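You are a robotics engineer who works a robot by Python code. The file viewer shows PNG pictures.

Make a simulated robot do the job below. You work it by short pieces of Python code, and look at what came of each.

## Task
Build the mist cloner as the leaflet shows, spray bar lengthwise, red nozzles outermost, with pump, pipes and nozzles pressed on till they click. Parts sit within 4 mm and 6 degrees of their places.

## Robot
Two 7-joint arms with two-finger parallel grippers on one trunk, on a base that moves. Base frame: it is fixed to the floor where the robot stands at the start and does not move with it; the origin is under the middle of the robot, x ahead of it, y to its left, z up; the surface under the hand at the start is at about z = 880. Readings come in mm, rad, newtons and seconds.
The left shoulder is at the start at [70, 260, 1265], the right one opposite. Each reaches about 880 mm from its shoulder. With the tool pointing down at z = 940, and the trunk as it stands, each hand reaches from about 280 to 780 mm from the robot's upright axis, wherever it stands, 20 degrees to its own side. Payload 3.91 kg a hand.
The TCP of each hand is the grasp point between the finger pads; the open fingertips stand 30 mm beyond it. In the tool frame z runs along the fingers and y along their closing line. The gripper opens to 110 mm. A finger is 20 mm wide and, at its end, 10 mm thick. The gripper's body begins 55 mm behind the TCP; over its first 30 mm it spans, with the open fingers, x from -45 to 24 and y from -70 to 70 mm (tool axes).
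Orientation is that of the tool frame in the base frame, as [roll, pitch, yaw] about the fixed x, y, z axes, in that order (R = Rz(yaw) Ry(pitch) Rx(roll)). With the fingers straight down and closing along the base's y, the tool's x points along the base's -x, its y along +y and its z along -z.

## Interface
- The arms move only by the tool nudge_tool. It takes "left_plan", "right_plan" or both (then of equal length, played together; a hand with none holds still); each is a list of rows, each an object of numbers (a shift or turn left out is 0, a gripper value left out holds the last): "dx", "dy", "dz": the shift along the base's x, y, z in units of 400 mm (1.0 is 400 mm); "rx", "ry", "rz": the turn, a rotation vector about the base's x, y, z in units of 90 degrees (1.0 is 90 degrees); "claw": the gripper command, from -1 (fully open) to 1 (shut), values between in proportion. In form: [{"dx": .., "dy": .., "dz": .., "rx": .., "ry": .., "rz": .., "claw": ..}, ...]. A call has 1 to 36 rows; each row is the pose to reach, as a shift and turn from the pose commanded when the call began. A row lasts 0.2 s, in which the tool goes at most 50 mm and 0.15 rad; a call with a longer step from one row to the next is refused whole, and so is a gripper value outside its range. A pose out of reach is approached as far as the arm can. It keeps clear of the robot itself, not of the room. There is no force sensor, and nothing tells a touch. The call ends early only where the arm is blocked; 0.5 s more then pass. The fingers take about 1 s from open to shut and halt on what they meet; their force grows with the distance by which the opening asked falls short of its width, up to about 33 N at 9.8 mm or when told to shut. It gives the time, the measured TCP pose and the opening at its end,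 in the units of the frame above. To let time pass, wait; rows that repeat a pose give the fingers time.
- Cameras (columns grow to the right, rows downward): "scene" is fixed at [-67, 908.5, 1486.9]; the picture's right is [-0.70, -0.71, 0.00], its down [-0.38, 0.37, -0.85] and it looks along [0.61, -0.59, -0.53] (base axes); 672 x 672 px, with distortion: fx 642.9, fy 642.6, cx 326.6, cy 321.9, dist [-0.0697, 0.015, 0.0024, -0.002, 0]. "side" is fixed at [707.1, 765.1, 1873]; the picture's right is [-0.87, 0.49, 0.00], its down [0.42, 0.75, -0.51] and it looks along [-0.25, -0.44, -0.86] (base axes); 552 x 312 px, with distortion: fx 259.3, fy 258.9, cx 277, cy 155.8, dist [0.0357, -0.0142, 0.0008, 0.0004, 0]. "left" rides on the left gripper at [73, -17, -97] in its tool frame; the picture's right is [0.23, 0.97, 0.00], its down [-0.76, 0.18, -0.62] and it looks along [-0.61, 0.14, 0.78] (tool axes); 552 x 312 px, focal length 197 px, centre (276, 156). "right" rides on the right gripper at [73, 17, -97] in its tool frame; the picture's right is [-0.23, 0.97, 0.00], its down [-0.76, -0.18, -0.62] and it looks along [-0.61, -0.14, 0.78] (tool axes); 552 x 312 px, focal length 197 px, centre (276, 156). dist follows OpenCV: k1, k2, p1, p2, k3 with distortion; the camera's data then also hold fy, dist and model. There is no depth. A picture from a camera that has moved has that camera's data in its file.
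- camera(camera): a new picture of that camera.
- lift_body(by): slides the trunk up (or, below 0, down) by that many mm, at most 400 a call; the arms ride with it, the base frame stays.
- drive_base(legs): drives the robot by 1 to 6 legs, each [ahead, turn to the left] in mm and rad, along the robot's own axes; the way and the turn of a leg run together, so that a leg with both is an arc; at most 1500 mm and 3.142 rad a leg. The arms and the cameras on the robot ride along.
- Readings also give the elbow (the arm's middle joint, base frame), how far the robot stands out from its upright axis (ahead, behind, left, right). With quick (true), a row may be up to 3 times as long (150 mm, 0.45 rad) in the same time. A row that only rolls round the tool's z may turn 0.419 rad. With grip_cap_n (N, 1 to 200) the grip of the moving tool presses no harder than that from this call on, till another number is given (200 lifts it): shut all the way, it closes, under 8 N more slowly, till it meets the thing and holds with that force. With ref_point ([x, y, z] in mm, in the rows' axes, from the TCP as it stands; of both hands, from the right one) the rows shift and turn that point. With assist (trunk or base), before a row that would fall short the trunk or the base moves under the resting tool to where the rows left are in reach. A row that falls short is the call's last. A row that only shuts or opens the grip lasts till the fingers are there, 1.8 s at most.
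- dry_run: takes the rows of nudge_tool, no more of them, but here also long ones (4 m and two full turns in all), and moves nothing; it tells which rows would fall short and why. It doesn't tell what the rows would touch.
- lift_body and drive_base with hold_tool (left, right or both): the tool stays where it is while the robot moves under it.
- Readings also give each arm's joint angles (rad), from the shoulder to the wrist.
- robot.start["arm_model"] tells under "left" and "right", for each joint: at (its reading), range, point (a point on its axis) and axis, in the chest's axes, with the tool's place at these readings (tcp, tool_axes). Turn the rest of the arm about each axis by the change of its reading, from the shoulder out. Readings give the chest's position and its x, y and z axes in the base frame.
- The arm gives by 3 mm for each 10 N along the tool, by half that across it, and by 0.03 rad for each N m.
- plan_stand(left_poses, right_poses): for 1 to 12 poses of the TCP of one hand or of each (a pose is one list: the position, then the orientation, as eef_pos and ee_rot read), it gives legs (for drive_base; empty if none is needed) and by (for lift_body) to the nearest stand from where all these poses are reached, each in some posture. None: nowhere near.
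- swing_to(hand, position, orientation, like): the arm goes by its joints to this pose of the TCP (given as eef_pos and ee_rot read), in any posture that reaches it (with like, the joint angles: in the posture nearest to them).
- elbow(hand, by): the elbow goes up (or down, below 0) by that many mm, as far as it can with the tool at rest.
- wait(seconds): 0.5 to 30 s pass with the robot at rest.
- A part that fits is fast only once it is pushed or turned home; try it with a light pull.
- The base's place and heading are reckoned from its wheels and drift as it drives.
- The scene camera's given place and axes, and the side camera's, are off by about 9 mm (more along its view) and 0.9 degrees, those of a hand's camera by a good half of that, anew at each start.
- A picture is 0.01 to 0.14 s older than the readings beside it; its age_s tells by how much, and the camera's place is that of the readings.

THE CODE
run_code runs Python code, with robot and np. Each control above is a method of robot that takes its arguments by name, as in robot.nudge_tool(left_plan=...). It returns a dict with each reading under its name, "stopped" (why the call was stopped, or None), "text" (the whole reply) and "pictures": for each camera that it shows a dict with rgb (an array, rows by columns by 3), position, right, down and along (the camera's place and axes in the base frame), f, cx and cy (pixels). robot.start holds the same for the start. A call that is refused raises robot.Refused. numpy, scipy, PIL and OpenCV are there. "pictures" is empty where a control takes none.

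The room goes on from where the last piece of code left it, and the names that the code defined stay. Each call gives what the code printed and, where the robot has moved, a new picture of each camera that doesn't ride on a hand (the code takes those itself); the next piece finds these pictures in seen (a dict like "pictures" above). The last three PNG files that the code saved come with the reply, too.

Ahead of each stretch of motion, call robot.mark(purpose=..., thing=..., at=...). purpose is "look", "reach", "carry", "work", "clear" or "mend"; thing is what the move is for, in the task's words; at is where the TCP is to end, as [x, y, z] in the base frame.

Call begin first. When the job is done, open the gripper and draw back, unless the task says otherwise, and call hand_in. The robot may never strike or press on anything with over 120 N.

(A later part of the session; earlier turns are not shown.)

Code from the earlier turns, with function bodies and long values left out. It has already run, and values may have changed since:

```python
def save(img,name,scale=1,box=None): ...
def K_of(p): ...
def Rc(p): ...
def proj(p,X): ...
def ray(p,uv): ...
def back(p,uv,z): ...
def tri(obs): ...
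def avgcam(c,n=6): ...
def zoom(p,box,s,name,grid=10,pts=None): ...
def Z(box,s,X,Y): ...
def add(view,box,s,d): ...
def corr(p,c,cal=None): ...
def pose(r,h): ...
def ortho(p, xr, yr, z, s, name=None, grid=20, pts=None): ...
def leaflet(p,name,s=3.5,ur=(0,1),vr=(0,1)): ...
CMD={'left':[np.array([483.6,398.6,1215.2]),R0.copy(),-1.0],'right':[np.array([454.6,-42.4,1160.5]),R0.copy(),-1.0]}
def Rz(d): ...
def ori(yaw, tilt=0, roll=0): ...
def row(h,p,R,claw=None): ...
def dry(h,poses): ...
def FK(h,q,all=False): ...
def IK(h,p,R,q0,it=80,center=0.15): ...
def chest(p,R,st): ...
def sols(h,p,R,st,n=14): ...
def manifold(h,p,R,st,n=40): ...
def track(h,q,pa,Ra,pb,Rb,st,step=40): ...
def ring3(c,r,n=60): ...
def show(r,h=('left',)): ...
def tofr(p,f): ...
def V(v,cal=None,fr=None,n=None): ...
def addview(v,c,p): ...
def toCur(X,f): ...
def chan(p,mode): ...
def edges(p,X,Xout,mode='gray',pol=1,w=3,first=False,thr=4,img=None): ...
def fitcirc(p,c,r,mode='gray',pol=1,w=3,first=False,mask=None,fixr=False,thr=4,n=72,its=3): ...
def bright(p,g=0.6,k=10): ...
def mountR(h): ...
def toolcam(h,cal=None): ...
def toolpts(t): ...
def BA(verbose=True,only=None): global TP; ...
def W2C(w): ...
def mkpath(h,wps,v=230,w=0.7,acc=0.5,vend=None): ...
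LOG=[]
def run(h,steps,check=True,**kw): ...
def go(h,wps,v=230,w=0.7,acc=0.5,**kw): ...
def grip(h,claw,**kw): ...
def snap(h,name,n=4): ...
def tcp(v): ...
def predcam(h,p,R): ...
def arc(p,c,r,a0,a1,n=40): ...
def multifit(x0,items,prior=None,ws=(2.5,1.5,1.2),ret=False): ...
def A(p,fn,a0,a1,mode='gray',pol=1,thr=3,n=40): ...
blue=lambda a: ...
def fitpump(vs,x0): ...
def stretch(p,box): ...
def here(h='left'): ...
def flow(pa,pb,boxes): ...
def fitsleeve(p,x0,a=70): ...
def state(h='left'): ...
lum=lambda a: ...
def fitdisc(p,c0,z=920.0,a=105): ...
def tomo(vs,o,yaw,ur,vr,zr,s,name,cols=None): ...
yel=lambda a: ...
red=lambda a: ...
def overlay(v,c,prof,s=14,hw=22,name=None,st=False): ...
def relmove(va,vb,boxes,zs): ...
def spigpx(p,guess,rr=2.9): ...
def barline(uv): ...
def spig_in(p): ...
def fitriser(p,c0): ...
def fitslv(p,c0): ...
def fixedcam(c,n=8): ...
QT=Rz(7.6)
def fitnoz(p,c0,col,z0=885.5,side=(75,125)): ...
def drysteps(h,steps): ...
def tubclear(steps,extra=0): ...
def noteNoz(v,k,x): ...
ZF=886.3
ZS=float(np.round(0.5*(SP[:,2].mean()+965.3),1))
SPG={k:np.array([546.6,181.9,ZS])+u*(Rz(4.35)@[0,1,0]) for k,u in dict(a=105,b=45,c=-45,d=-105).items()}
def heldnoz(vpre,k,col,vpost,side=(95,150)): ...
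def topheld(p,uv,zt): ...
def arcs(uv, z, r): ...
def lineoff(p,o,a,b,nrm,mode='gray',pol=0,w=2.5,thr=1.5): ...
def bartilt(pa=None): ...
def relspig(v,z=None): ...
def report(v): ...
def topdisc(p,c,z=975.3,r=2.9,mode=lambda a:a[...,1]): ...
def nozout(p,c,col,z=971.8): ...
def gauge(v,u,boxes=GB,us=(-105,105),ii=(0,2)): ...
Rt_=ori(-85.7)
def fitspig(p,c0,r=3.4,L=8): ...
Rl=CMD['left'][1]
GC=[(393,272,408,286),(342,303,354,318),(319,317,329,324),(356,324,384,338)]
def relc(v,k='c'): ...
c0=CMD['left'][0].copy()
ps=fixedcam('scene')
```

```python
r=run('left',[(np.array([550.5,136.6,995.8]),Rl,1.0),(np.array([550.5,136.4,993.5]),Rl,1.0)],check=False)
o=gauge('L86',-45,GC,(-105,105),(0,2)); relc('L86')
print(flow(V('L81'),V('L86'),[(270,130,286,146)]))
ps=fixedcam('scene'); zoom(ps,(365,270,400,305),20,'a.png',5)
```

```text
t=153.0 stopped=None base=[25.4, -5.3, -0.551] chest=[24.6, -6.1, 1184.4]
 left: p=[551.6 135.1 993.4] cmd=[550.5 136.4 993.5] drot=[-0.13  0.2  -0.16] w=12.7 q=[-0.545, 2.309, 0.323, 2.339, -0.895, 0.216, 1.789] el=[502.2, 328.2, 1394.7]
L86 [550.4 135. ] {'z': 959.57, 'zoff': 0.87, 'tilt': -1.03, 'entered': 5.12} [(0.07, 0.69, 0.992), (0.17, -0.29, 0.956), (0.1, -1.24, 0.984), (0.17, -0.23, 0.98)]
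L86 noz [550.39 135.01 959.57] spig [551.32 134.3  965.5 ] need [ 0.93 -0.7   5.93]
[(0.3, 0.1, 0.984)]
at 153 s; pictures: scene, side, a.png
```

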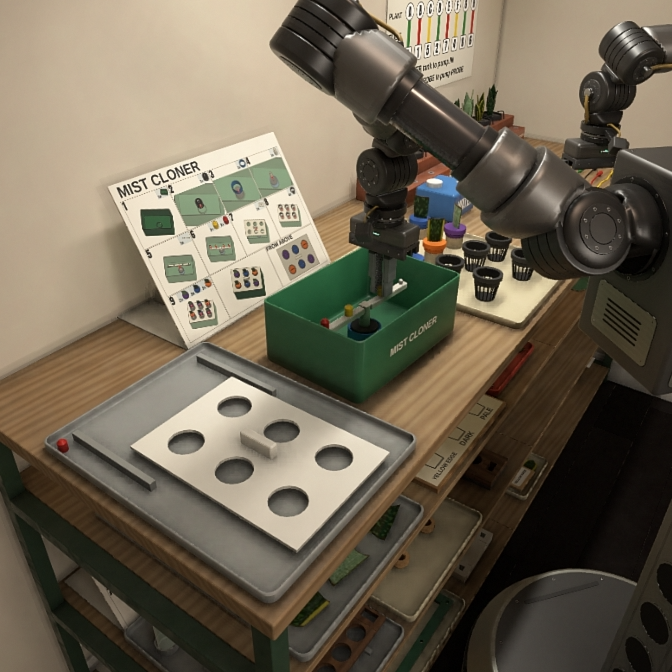

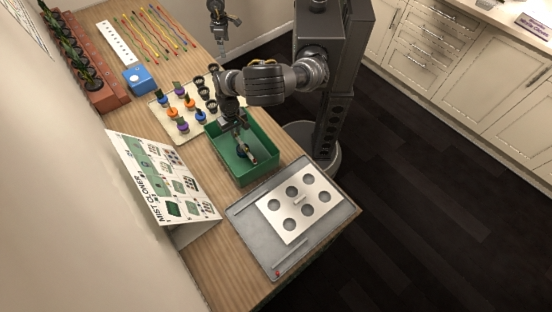

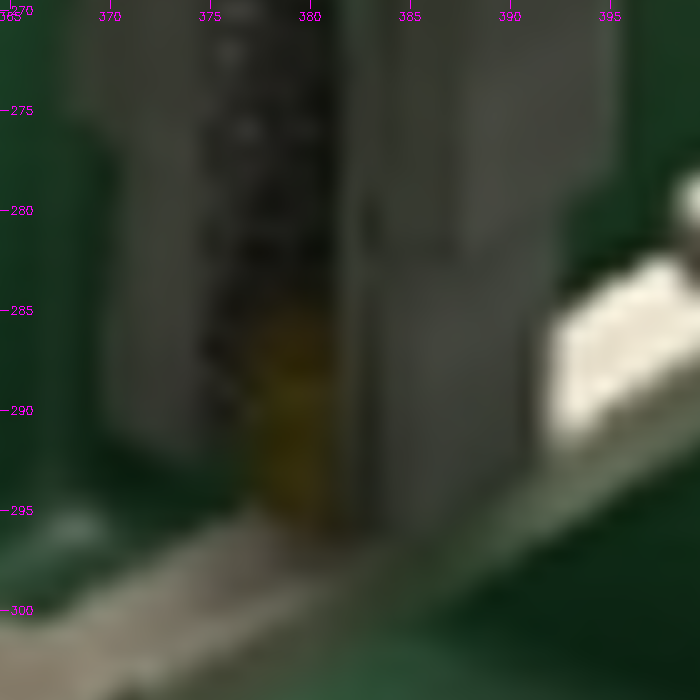

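```python
r=run('left',[(np.array([550.5,136.2,991.8]),Rl,1.0),(np.array([550.5,136.2,990.3]),Rl,1.0)],check=False)
o=gauge('L87',-45,GC,(-105,105),(0,2)); relc('L87')
print(flow(V('L81'),V('L87'),[(270,130,286,146)]))
ps=fixedcam('scene'); zoom(ps,(365,270,400,305),20,'a.png',5)
for l in LOG[-30:-12]: print(l[1].round(1),l[3])
```

```text
t=153.7 stopped=None base=[25.4, -5.3, -0.551] chest=[24.4, -6.4, 1185.5]
 left: p=[550.3 136.9 992.4] cmd=[550.5 136.2 990.3] drot=[-0.13  0.2  -0.16] w=12.7 q=[-0.552, 2.309, 0.323, 2.339, -0.894, 0.211, 1.789] el=[500.9, 326.1, 1392.0]
L87 [550.5 136.2] {'z': 957.94, 'zoff': 2.44, 'tilt': -1.02, 'entered': 6.76} [(0.01, 0.83, 0.99), (0.28, -0.57, 0.924), (0.36, -1.08, 0.959), (0.29, -0.28, 0.977)]
L87 noz [550.46 136.16 957.94] spig [551.34 135.45 965.5 ] need [ 0.88 -0.71  7.56]
[(0.35, 0.11, 0.977)]
[546.4 181.8 957.8] [546.2 181.8 955.1]
[538.4 287.  993.5] [540.4 286.  991.5]
[538.4 287.  993. ] [540.6 286.1 991.4]
[538.4 287.  996.2] [539.2 286.  992.9]
[538.4 287.  993.7] [538.4 286.9 992.2]
[442.2 623.5 921.5] [442.7 621.7 919.5]
[442.2 623.5 921.5] [442.  622.5 919.3]
[ 543.   227.8 1017.6] [ 542.9  227.3 1015.3]
[ 543.4  227.3 1002.6] [543.9 227.7 999.9]
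[543.5 227.7 998.1] [542.6 227.2 997.7]
[543.5 227.7 995.1] [542.9 228.7 996.8]
[543.8 227.7 992.1] [543.2 225.8 994.8]
[543.8 227.7 989.6] [542.4 227.7 991.3]
[543.8 227.7 987.6] [542.3 227.8 991. ]
[543.8 227.7 996. ] [543.6 227.  992.3]
[543.8 227.7 993.5] [543.4 227.5 992.9]
[719.  393.3 941. ] [717.2 394.5 939.3]
[719.6 393.3 927. ] [720.5 393.5 928. ]
at 154 s; pictures: scene, side, a.png
```

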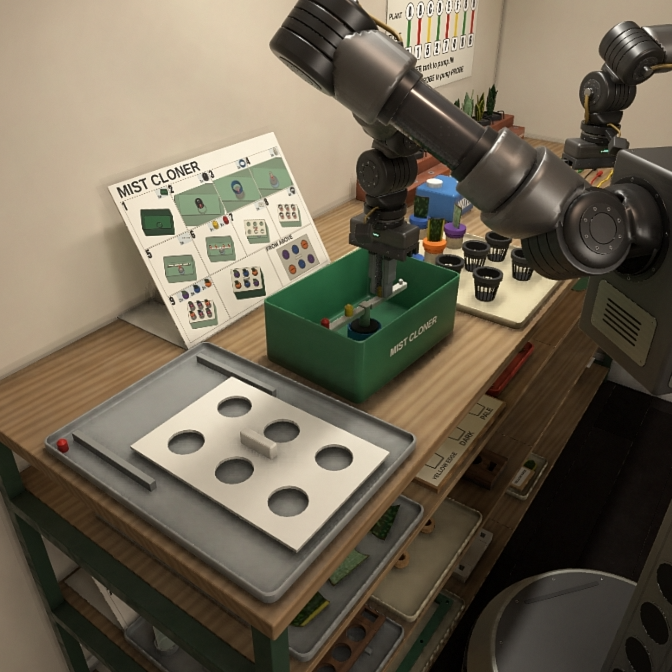

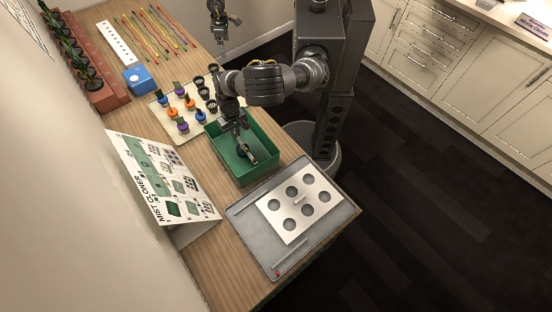

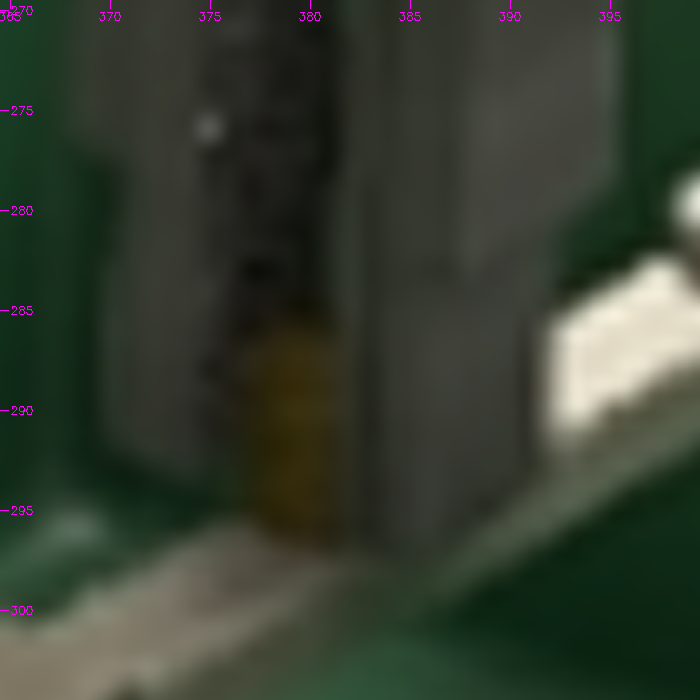

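```python
r=run('left',[(np.array([550.5,136.2,988.3]),Rl,1.0)],check=False)
o=gauge('L88',-45,GC,(-105,105),(0,2)); relc('L88')
print(flow(V('L81'),V('L88'),[(270,130,286,146)]), flow(V('L87'),V('L88'),[(275,40,315,80)]),flow(V('L86'),V('L87'),[(275,40,315,80)]))
zoom(V('L88'),(235,15,335,155),7,'a.png')
```

```text
t=154.0 stopped=None base=[25.4, -5.3, -0.551] chest=[24.3, -6.5, 1185.5]
 left: p=[550.3 136.8 992.1] cmd=[550.5 136.2 988.3] drot=[-0.01  0.09 -0.22] w=12.7 q=[-0.553, 2.309, 0.323, 2.339, -0.894, 0.208, 1.789] el=[500.9, 326.1, 1392.0]
L88 [550.5 136. ] {'z': 957.7, 'zoff': 4.2, 'tilt': -1.54, 'entered': 6.59} [(0.07, 1.2, 0.991), (0.57, -0.87, 0.946), (0.39, -1.7, 0.969), (0.26, -0.26, 0.977)]
L88 noz [550.5  136.05 957.7 ] spig [551.31 135.35 965.5 ] need [ 0.81 -0.7   7.8 ]
[(0.34, 0.11, 0.975)] [(0.19, 0.12, 0.997)] [(0.03, 0.78, 0.995)]
at 154 s; pictures: scene, side, a.png
```

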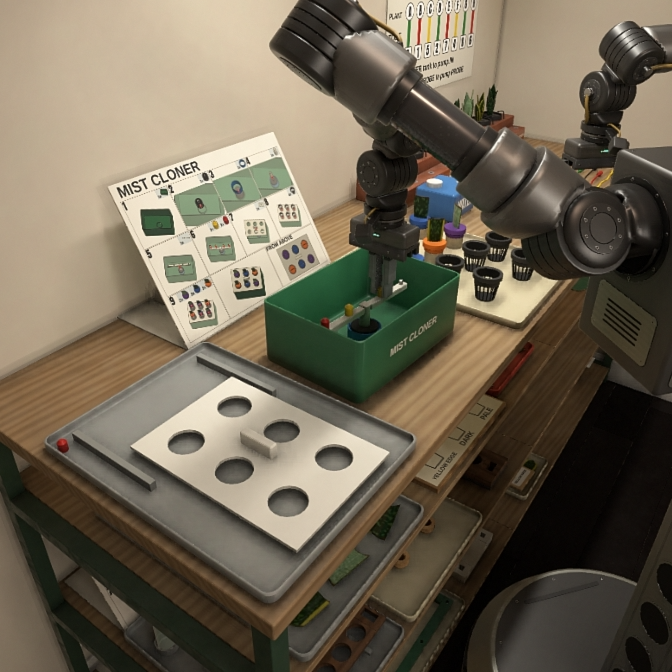

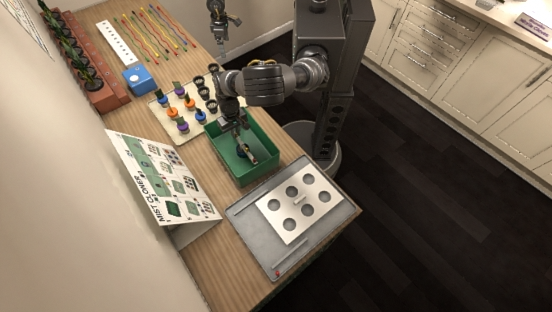

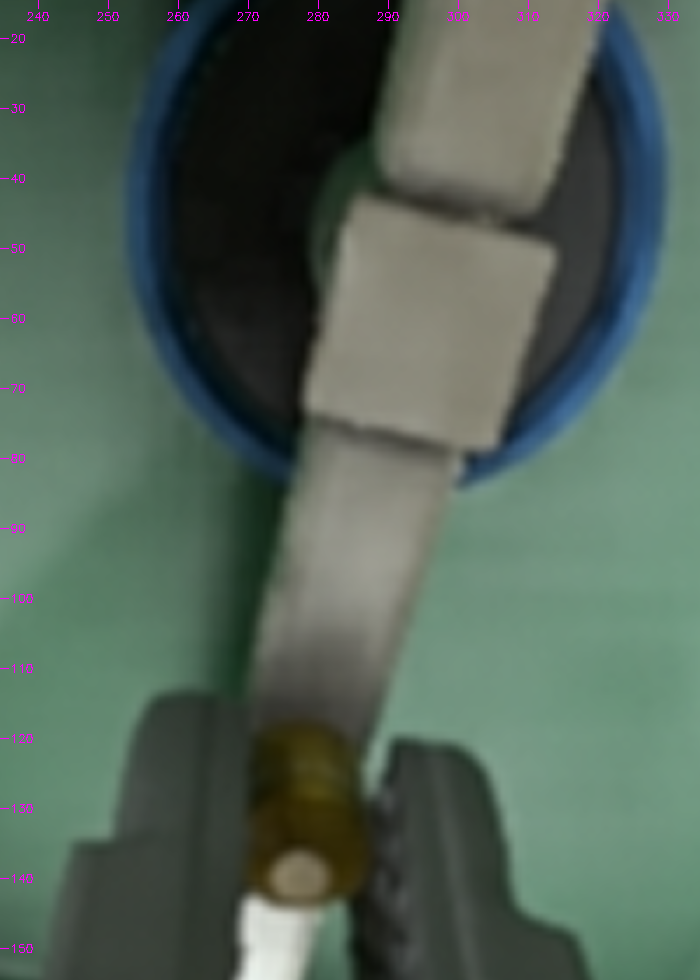

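```python
r=run('left',[(np.array([550.5,136.8,993]),Rl,1.0),(np.array([550.5,137.0,996.8]),Rl,1.0)],check=False)
o=gauge('L89',-45,GC,(-105,105),(0,2)); relc('L89')
print(flow(V('L88'),V('L89'),[(270,130,286,146),(275,40,315,80)]))
```

```text
t=154.7 stopped=None base=[25.4, -5.3, -0.551] chest=[27.0, -6.3, 1185.2]
 left: p=[550.1 137.2 993.8] cmd=[550.5 137.  996.8] drot=[-0.08  0.37 -0.16] w=12.7 q=[-0.539, 2.307, 0.319, 2.339, -0.897, 0.222, 1.787] el=[497.3, 329.6, 1393.8]
L89 [550.1 136.5] {'z': 959.06, 'zoff': -2.95, 'tilt': 0.29, 'entered': 6.67} [(-0.63, -0.54, 0.988), (0.07, 0.25, 0.92), (0.21, 0.01, 0.927), (0.27, -0.34, 0.976)]
L89 noz [550.05 136.47 959.06] spig [550.82 135.71 965.5 ] need [ 0.76 -0.76  6.44]
[(0.01, -0.03, 0.999), (-1.0, -0.84, 0.983)]
at 155 s; pictures: scene, side
```

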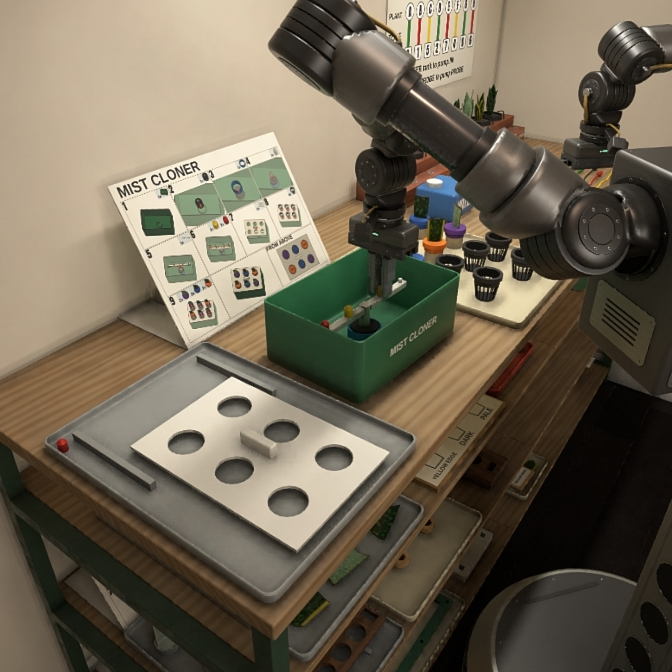

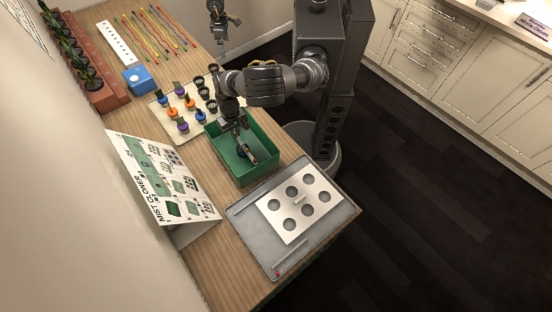

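```python
robot.mark(purpose='clear',thing='yellow nozzle',at=[550.5,137,1052])
r=run('left',[(np.array([550.5,136.7,994]),Rl,W2C(24))],check=False)
RA=np.array([664.0,680.3,ZF]); Rn=ori(-82.4); tg=RA+QT@[0,-2.5,0]; tg[2]=945
robot.mark(purpose='reach',thing='red nozzle',at=[*tg[:2].round(1),921])
st_=mkpath('left',[(np.array([550.5,137,1056.]),None,None,30,170),(np.array([560,400,1056.]),None,W2C(22),100),(tg+[0,0,60],Rn,None,40),(tg,None,None,0,150)],v=260)
print(len(st_),tubclear(st_))
r=run('left',st_)
p=snap('left','L90'); T,R=tcp('L90'); print(T)
save(p['rgb'],'a.png',2)
x,info=fitnoz(p,RA[:2],red,z0=ZF); print(x,info, R.T@(np.array([x[0],x[1],ZF])-T)); print(topdisc(p,x[:2],z=ZF+17))
ortho(p,(620,710),(630,720),898.5,8,'b.png',10)
```

```text
t=155.7 stopped=None base=[25.4, -5.3, -0.551] chest=[26.0, -6.8, 1184.1]
 left: p=[551.3 135.5 992.8] cmd=[550.5 136.7 994. ] drot=[-0.01  0.15  0.01] w=23.7 q=[-0.548, 2.311, 0.323, 2.339, -0.894, 0.215, 1.791] el=[499.6, 329.0, 1394.2]
17 31.0
t=159.7 stopped=None base=[25.4, -5.3, -0.551] chest=[26.1, -6.6, 1184.2]
 left: p=[664.5 676.2 944.9] cmd=[664.3 677.8 945. ] drot=[ 0.11  0.05 -0.25] w=22.8 q=[-0.771, 1.827, -0.562, 0.574, -0.534, 1.129, 0.41] el=[477.6, 456.1, 1227.3]
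[664.71625992 676.78691363 944.75513099]
[663.45897215 678.35419749   6.67229521 886.29999972 899.62405613] [(40, -0.01), (20, 0.0), (20, -0.0)] [ 1.63191063 -0.98323551 58.45861447]
[663.64358395 678.43115988   2.47302057 903.29999998]
at 160 s; pictures: scene, side, a.png, b.png
```

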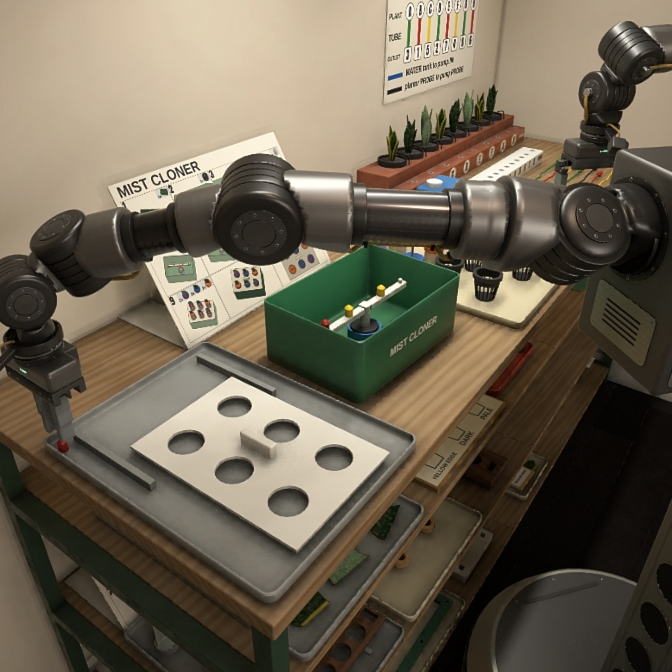

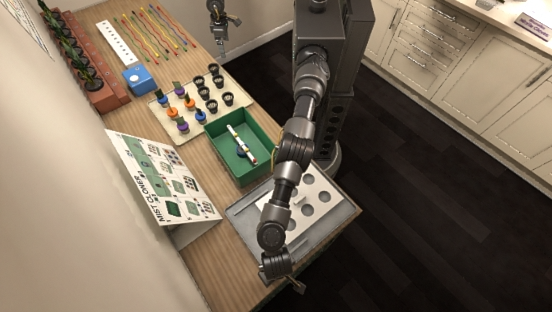

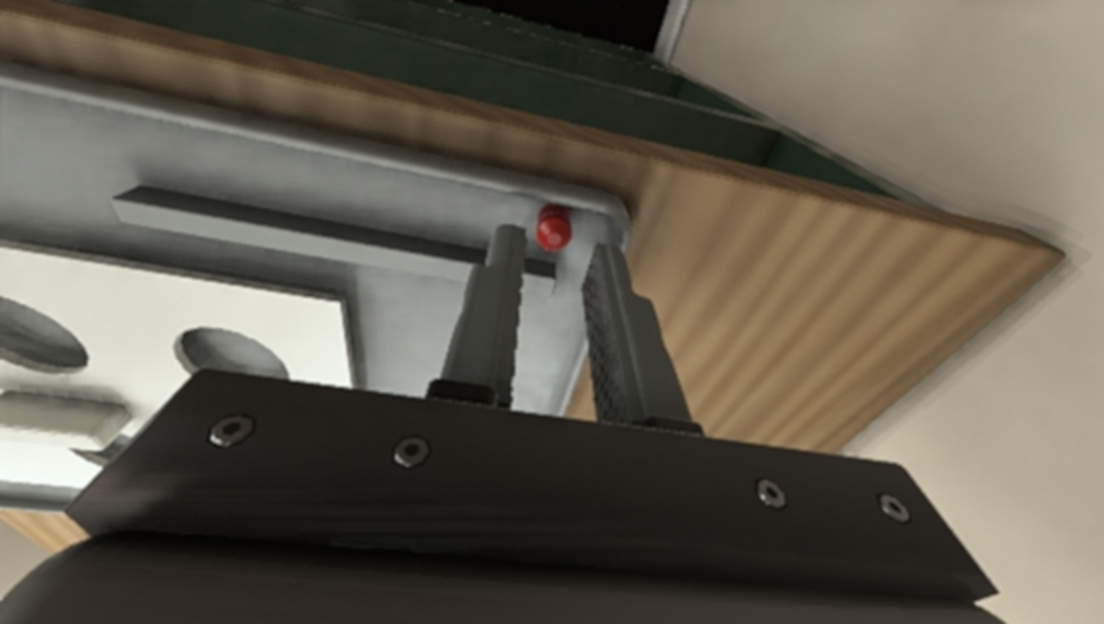

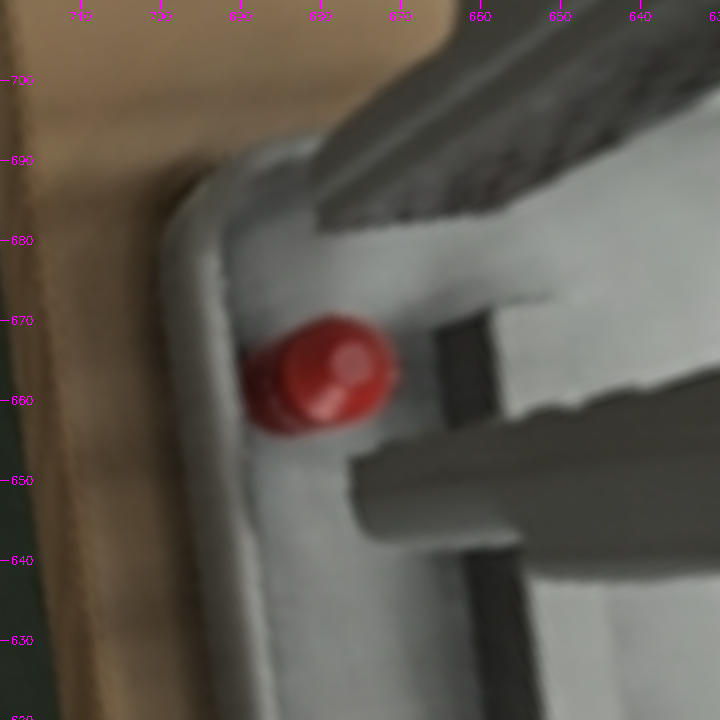

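```python
r=go('left',[(np.array([663.6,677.0,921.3]),None,None)],v=80)
p=snap('left','L91'); T,R=tcp('L91'); print(T)
zoom(p,(215,75,335,165),8,'b.png')
x,info=fitnoz(p,[663.5,678.4],red,z0=ZF); print(x,info, R.T@(np.array([x[0],x[1],ZF])-T)); td=topdisc(p,x[:2],z=ZF+17); print(td,R.T@(np.array([td[0],td[1],ZF])-T))
```

```text
t=160.8 stopped=None base=[25.4, -5.3, -0.551] chest=[26.1, -6.8, 1184.2]
 left: p=[663.8 674.5 920.5] cmd=[663.6 677.  921.3] drot=[ 0.11  0.05 -0.25] w=22.8 q=[-0.848, 1.805, -0.503, 0.588, -0.464, 1.096, 0.468] el=[475.1, 457.9, 1213.1]
[663.99259209 675.33243268 920.64393374]
[663.46628492 677.77243938   6.49157956 886.30000037 899.55663579] [(40, 0.0), (20, -0.01), (20, 0.01)] [ 2.38392399 -0.17949516 34.35143526]
[663.26578587 678.02182686   2.53805074 903.29999997] [ 2.65695804 -0.34636475 34.35240135]
at 161 s; pictures: scene, side, b.png
```

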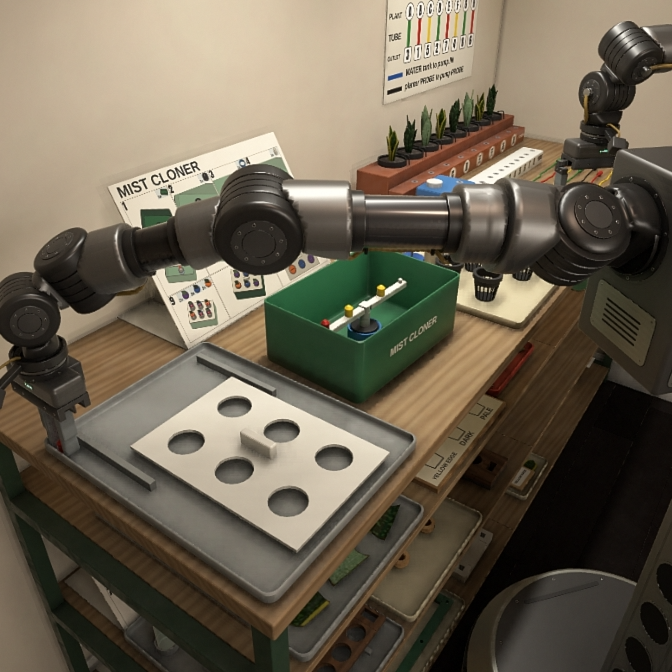

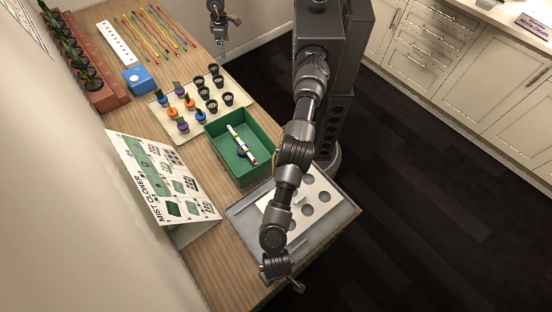

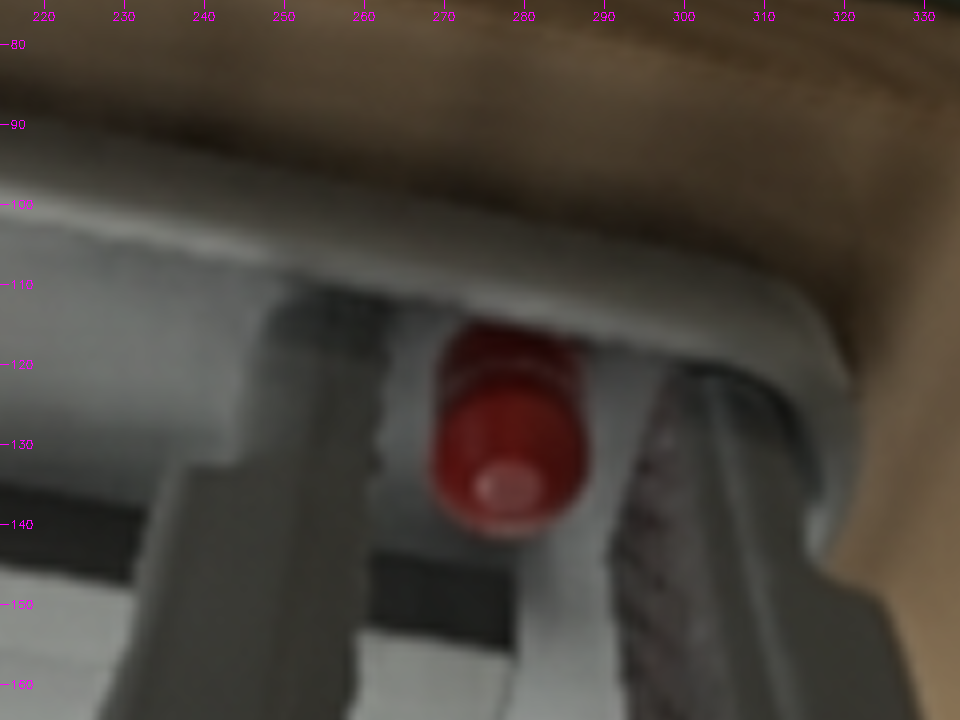

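```python
r=grip('left',1.0)
p=snap('left','L92'); T,R=tcp('L92'); print(T)
zoom(p,(215,75,335,165),8,'b.png')
td=topdisc(p,[663.5,678],z=ZF+17); print(td,R.T@(np.array([td[0],td[1],ZF])-T), flow(V('L91'),p,[(271,128,285,142)]))
```

```text
t=161.3 stopped=None base=[25.4, -5.3, -0.551] chest=[26.1, -6.8, 1184.2]
 left: p=[663.4 675.3 919.5] cmd=[663.6 677.  921.3] drot=[ 0.11  0.05 -0.25] w=12.8 q=[-0.836, 1.805, -0.508, 0.593, -0.473, 1.091, 0.461] el=[477.8, 458.2, 1214.5]
[663.46604153 675.21384745 920.57221097]
[663.01009312 677.79103991   2.69610303 903.29999998] [ 2.55157946 -0.07693856 34.27707364] [(0.64, 0.13, 0.911)]
at 161 s; pictures: scene, side, b.png
```

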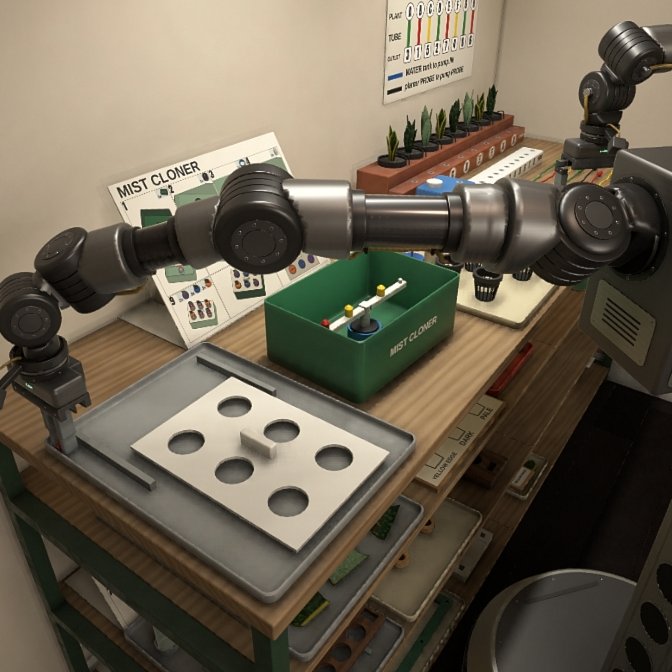

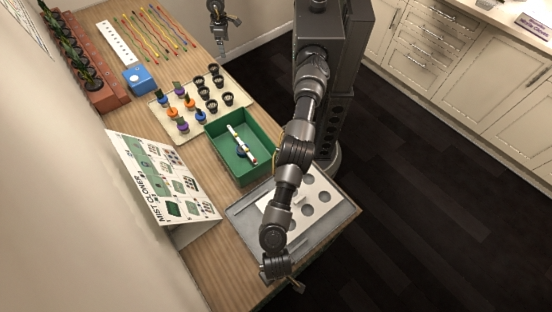

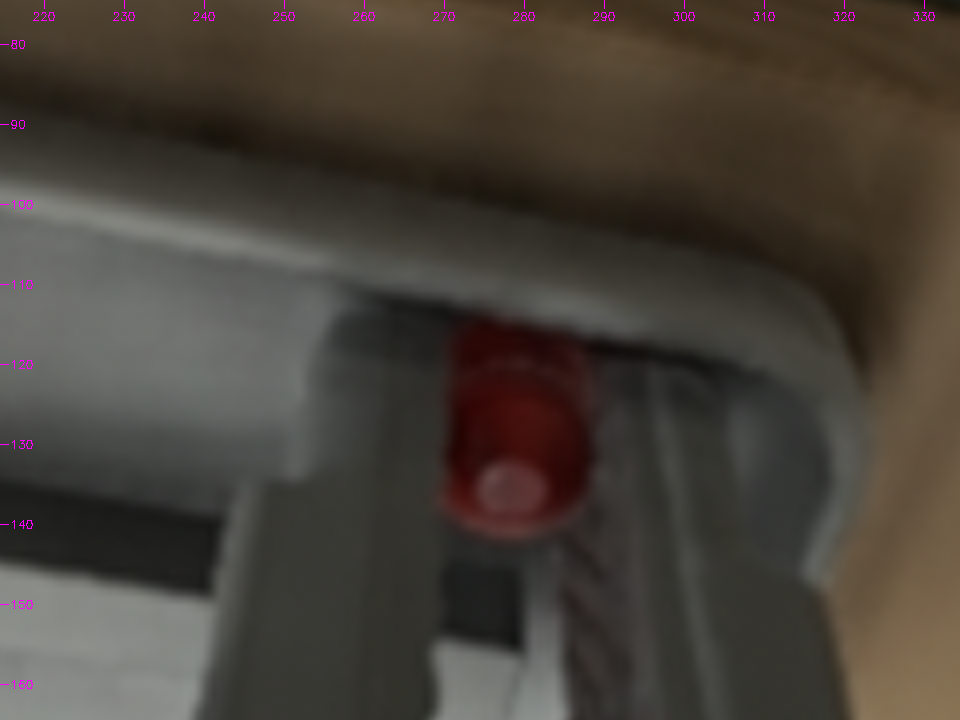

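```python
held=np.array([2.6,0.0,34.3]); SPG['d']=np.array([555.1,76.0,ZS])
ps92=fixedcam('scene')
tg=np.array([*SPG['d'][:2],ZS+18])-Rt_@held
robot.mark(purpose='carry',thing='red nozzle',at=(tg-[0,0,18]).round(1).tolist())
st_=mkpath('left',[(np.array([660,672,1000.]),None,None,50,200),(np.array([560,400,1060.]),Rt_,None,100),(np.array([tg[0],tg[1],1056.]),Rt_,None,30),(tg,Rt_,None,0,120)],v=250)
print(len(st_),tubclear(st_,5))
r=run('left',st_)
p=snap('left','L93'); T,R=tcp('L93'); print(T,T+R@held, SPG['d'])
save(p['rgb'],'a.png',2)
xs_,info=fitspig(p,SPG['d']); print(xs_,info)
zoom(p,(235,35,325,155),8,'b.png',pts=np.r_[proj(p,ring3([xs_[0],xs_[1],ZS],xs_[2],24)),proj(p,ring3(T+R@held,6.8,24)),proj(p,ring3(T+R@(held-[0,0,17]),2.8,16))])
print(nozout(p,SPG['c'],yel), topdisc(p,SPG['c']))
psb=fixedcam('scene'); zoom(psb,(305,255,420,345),8,'c.png')
```

```text
18 21.6
t=165.4 stopped=None base=[25.4, -5.3, -0.551] chest=[26.2, -6.9, 1183.6]
 left: p=[ 553.4   74.7 1016.3] cmd=[ 555.3   73.4 1017.8] drot=[-0.05 -0.04 -0.05] w=12.8 q=[-0.675, 2.382, 0.607, 2.278, -0.988, 0.3, 1.927] el=[519.2, 285.5, 1389.5]
[ 553.58424932   74.5898356  1016.69512272] [553.36760955  77.18199123 982.39521315] [555.1  76.  965.5]
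[555.23665845  77.47249307   2.95083679 965.49999916 958.60570614] [(18, 0.06), (30, 0.0)]
[551.04376606 136.93729495   6.83412169 971.80000001] [551.27899922 136.60250662   3.00125874 975.30000001]
at 165 s; pictures: scene, side, a.png, b.png, c.png
```

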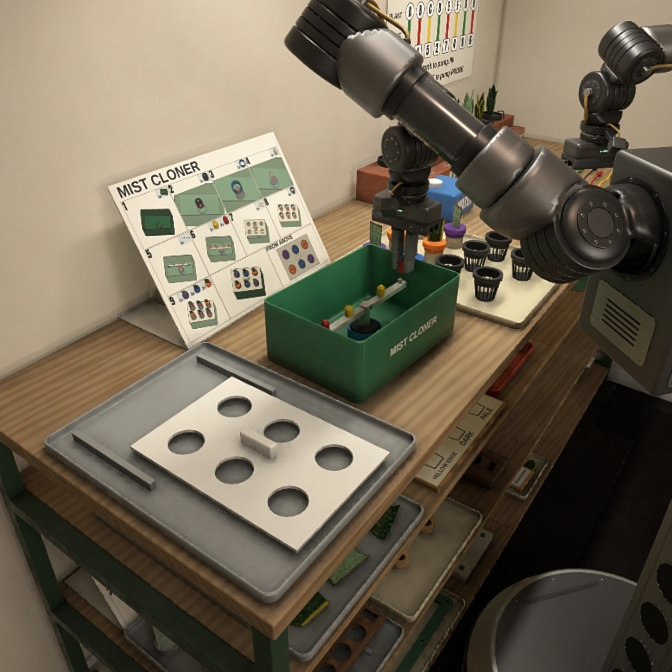

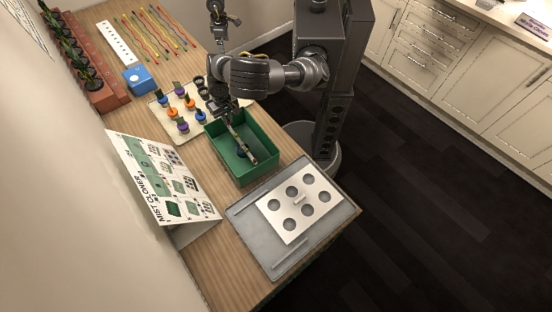

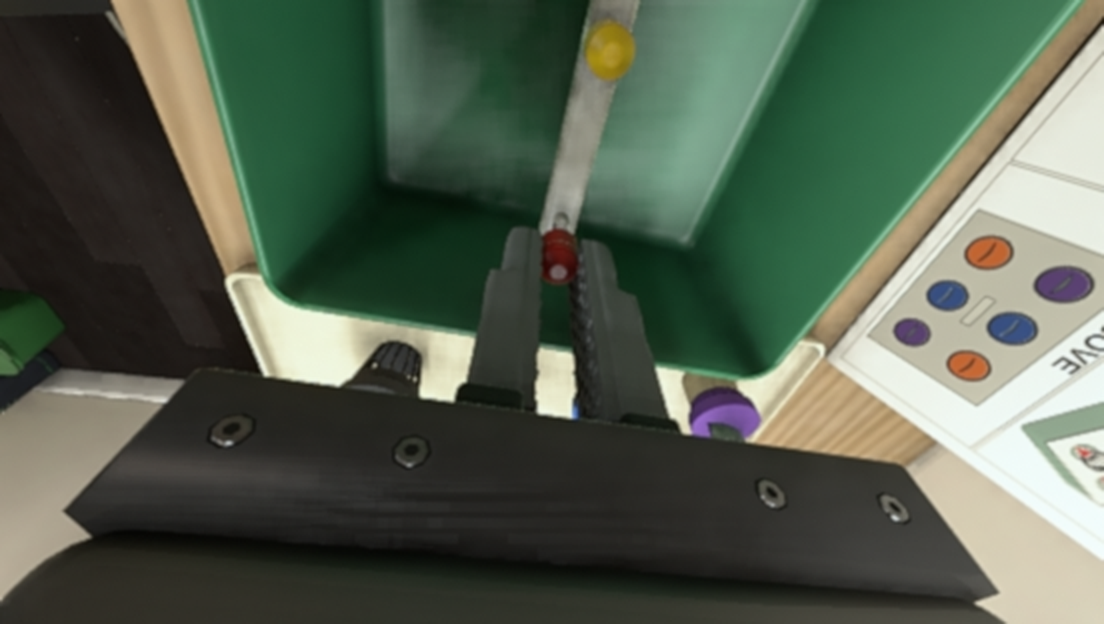

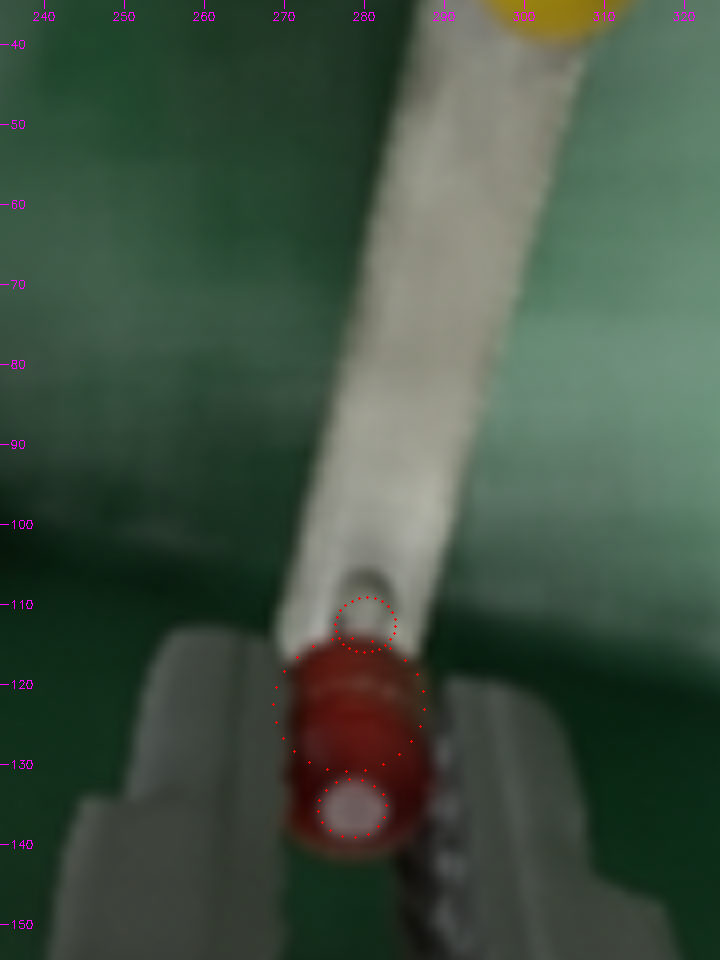

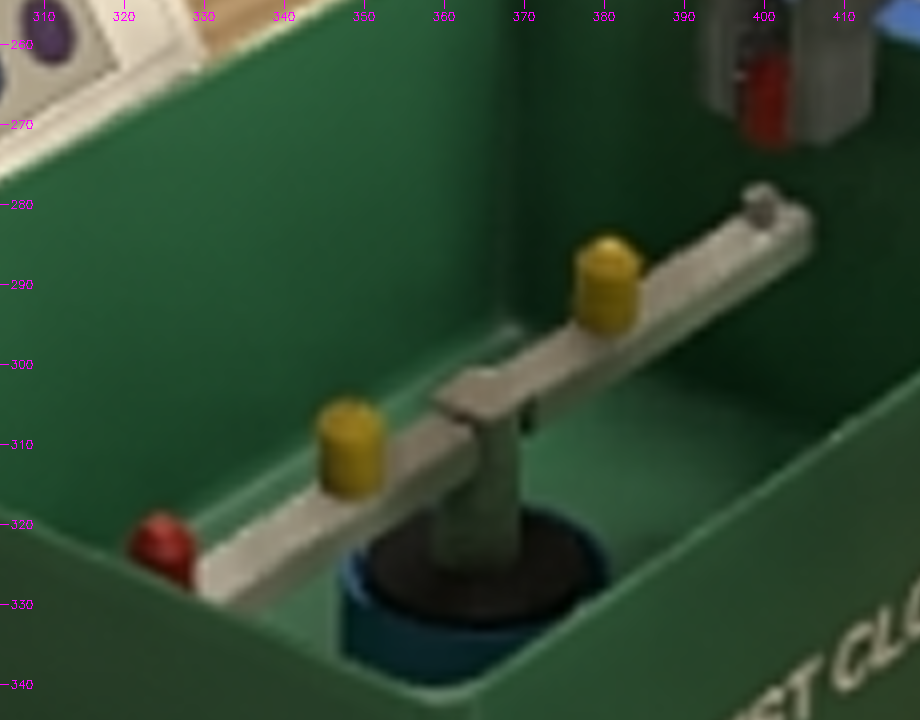

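```python
SPG['d']=np.array([555.25,77.15,ZS]); AN=0.5*(nozout(p,SPG['c'],yel)[:2]+topdisc(p,SPG['c'])[:2]); 
def reld(v,dz=0):
    q=V(v); T,R=tcp(v); nb=T+R@held
    a=0.5*(nozout(q,AN,yel,z=971.8+dz)[:2]+topdisc(q,AN,z=975.3+dz)[:2])
    e=[lineoff(q,SPG['d']+[0,0,2*dz],(s*6.5,12,-7.3),(s*6.5,30,-7.3),(s,0,0),lambda a:a[...,0],-1) for s in(1,-1)]
    sp=SPG['d']+[*(a-AN),0]
    print(v,'noz',nb.round(2),'spig',sp.round(2),'need',(sp-nb).round(2),'barx',round((e[0]-e[1])/2,2))
reld('L93')
r=go('left',[(np.array([556.3,74.0,ZS+3.5+34.3]),None,None)],v=50)
p=snap('left','L94'); reld('L94')
ps=fixedcam('scene'); zoom(ps,(385,258,420,293),20,'a.png',5)
```

```text
L93 noz [553.37  77.18 982.4 ] spig [555.25  77.15 965.5 ] need [  1.89  -0.03 -16.9 ] barx -0.45
t=166.5 stopped=None base=[25.4, -5.3, -0.551] chest=[26.0, -7.0, 1183.6]
 left: p=[ 556.5   72.7 1002.1] cmd=[ 556.3   74.  1003.3] drot=[-0.05 -0.04 -0.05] w=12.8 q=[-0.714, 2.384, 0.597, 2.267, -0.97, 0.264, 1.918] el=[524.9, 280.8, 1386.2]
L94 noz [556.64  74.91 967.93] spig [555.41  75.82 965.5 ] need [-1.23  0.92 -2.43] barx -0.37
at 167 s; pictures: scene, side, a.png
```

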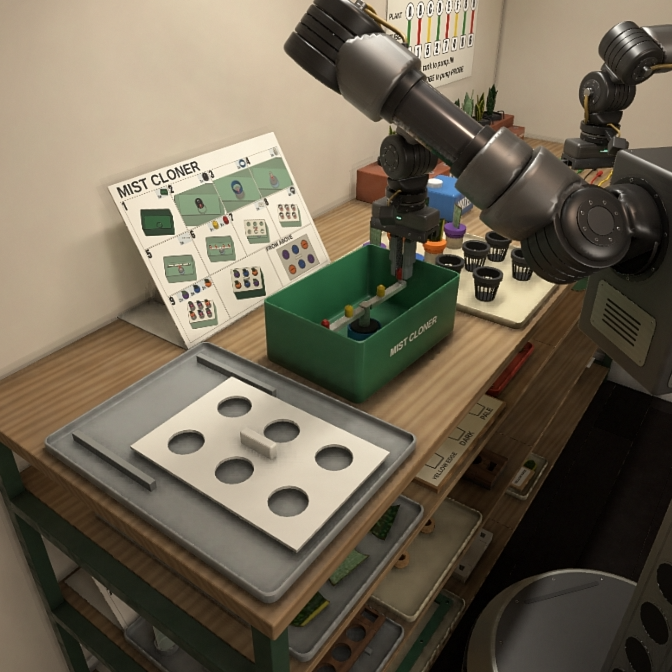

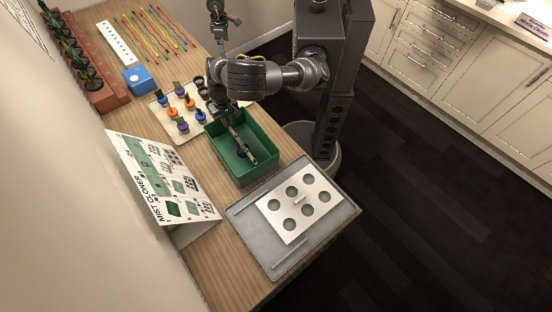

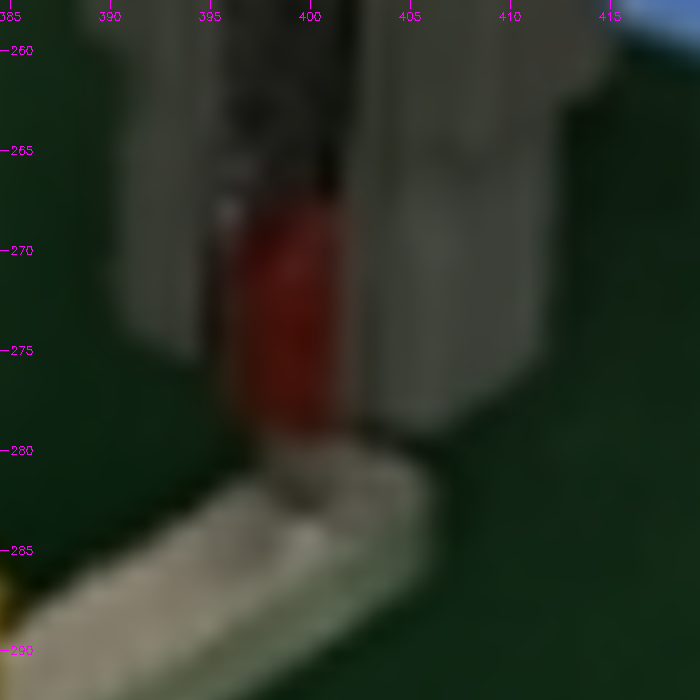

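```python
robot.mark(purpose='work',thing='red nozzle',at=[555.4,74.4,992])
GD=[(375,283,387,298),(342,303,354,318),(319,317,329,324),(356,298,371,311),(356,324,384,338)]
c0=CMD['left'][0].copy(); Rl=CMD['left'][1]
r=run('left',[(c0+[-0.8,0.7,-0.5],Rl,1.0),(c0+[-0.8,0.7,-1.5],Rl,1.0)],check=False)
o=gauge('L95',-105,GD,(-45,105),(0,2)); reld('L95')
```

```text
t=167.1 stopped=None base=[25.4, -5.3, -0.551] chest=[26.0, -6.8, 1183.6]
 left: p=[ 555.3   74.8 1000.3] cmd=[ 555.5   74.7 1001.8] drot=[-0.05 -0.04 -0.05] w=12.8 q=[-0.717, 2.384, 0.597, 2.272, -0.97, 0.258, 1.922] el=[526.5, 280.8, 1384.6]
L95 [555.1  76.8] {'z': 966.19, 'zoff': -1.31, 'tilt': -0.42, 'entered': -1.46} [(0.03, 0.06, 0.989), (0.09, -0.31, 0.982), (0.08, -0.51, 0.987), (0.08, -0.08, 0.991), (0.05, -0.06, 0.992)]
L95 noz [555.13  76.82 966.19] spig [554.9   77.15 965.5 ] need [-0.23  0.33 -0.69] barx -0.7
at 167 s; pictures: scene, side
```

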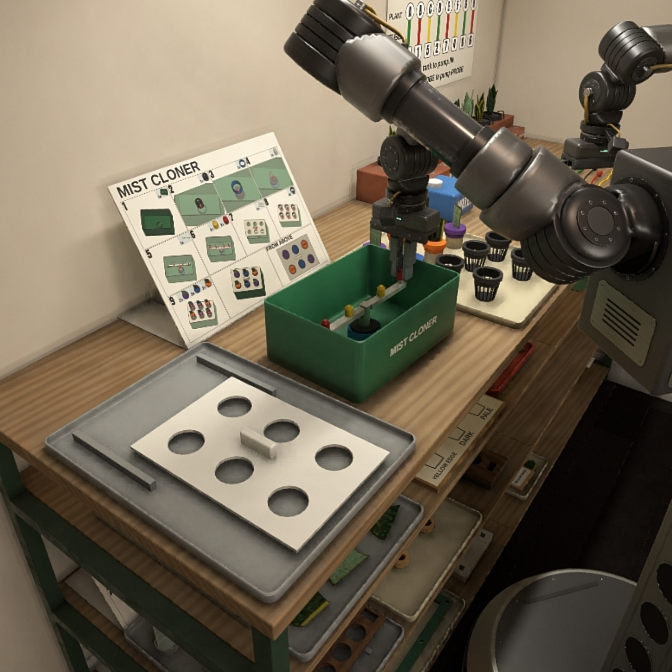

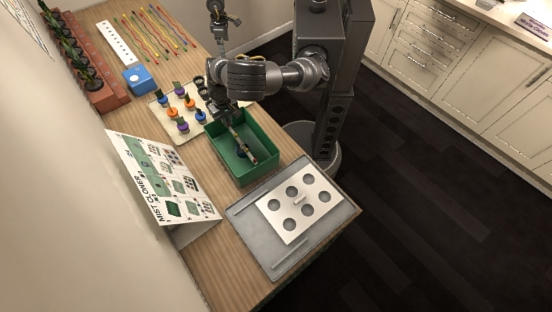

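```python
c0=CMD['left'][0].copy()
r=run('left',[(c0+[0,0,-1.5],Rl,1.0),(c0+[0,0,-3.5],Rl,1.0)],check=False)
o=gauge('L96',-105,GD,(-45,105),(0,2)); reld('L96',-1)
ps=fixedcam('scene'); zoom(ps,(385,258,420,293),20,'a.png',5)
```

```text
t=167.8 stopped=None base=[25.4, -5.3, -0.551] chest=[25.8, -7.0, 1183.6]
 left: p=[555.8  73.7 997.4] cmd=[555.5  74.7 998.3] drot=[-0.05 -0.04 -0.05] w=12.8 q=[-0.724, 2.384, 0.595, 2.271, -0.967, 0.251, 1.92] el=[528.7, 279.0, 1382.8]
L96 [556.   76.6] {'z': 963.96, 'zoff': -0.04, 'tilt': -0.45, 'entered': 0.72} [(-0.03, 0.12, 0.982), (0.06, -0.54, 0.968), (0.22, -0.48, 0.981), (-0.02, -0.02, 0.976), (0.03, -0.08, 0.993)]
L96 noz [556.04  76.61 963.96] spig [556.    76.79 965.5 ] need [-0.04  0.18  1.54] barx 0.38
at 168 s; pictures: scene, side, a.png
```

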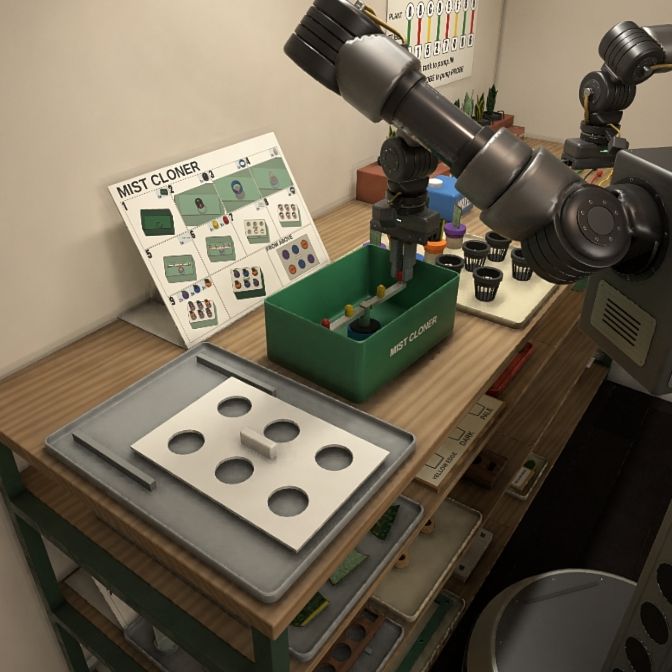

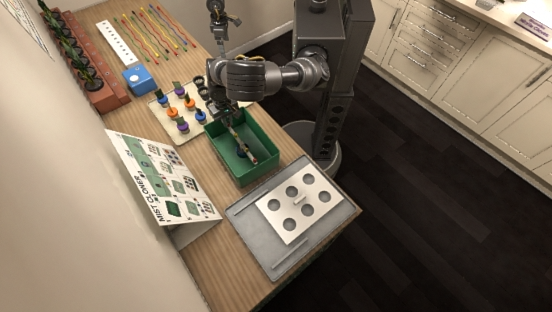

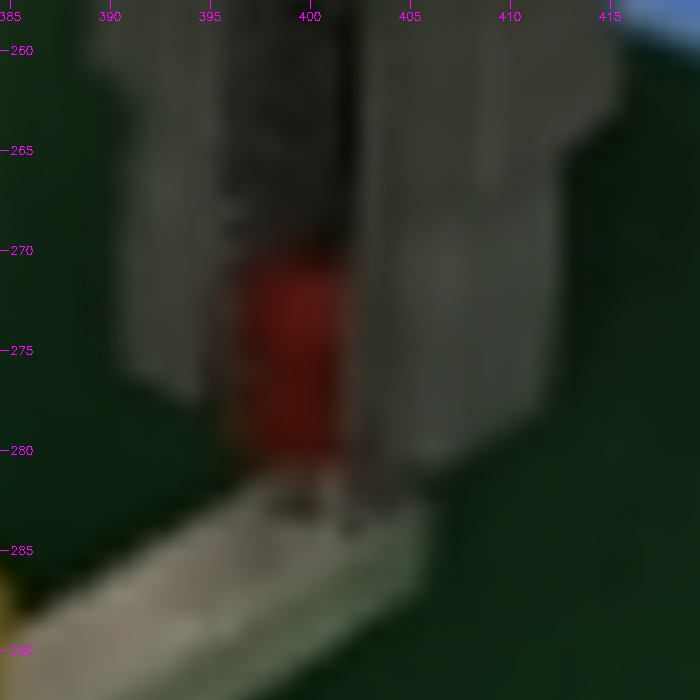

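```python
c0=CMD['left'][0].copy()
r=run('left',[(c0+[0,0,-1.7],Rl,1.0),(c0+[0,0,-3.5],Rl,1.0)],check=False)
o=gauge('L97',-105,GD,(-45,105),(0,2)); reld('L97',-1)
ps=fixedcam('scene'); zoom(ps,(385,258,420,293),20,'a.png',5)
print(flow(V('L95'),V('L97'),[(271,128,285,142)]))
```

```text
t=168.7 stopped=None base=[25.4, -5.3, -0.551] chest=[25.6, -7.1, 1183.6]
 left: p=[554.4  74.1 996.9] cmd=[555.5  74.7 994.8] drot=[-0.16 -0.1  -0.05] w=12.8 q=[-0.73, 2.382, 0.593, 2.272, -0.963, 0.244, 1.92] el=[529.2, 280.4, 1385.3]
L97 [554.9  76.3] {'z': 962.81, 'zoff': 2.32, 'tilt': -1.12, 'entered': 0.63} [(-0.02, 0.34, 0.979), (0.2, -0.72, 0.948), (0.51, -1.17, 0.983), (0.1, -0.03, 0.966), (0.01, -0.05, 0.991)]
L97 noz [554.92  76.34 962.81] spig [554.87  76.32 965.5 ] need [-0.04 -0.02  2.69] barx -0.86
[(0.0, 0.02, 0.999)]
at 169 s; pictures: scene, side, a.png
```

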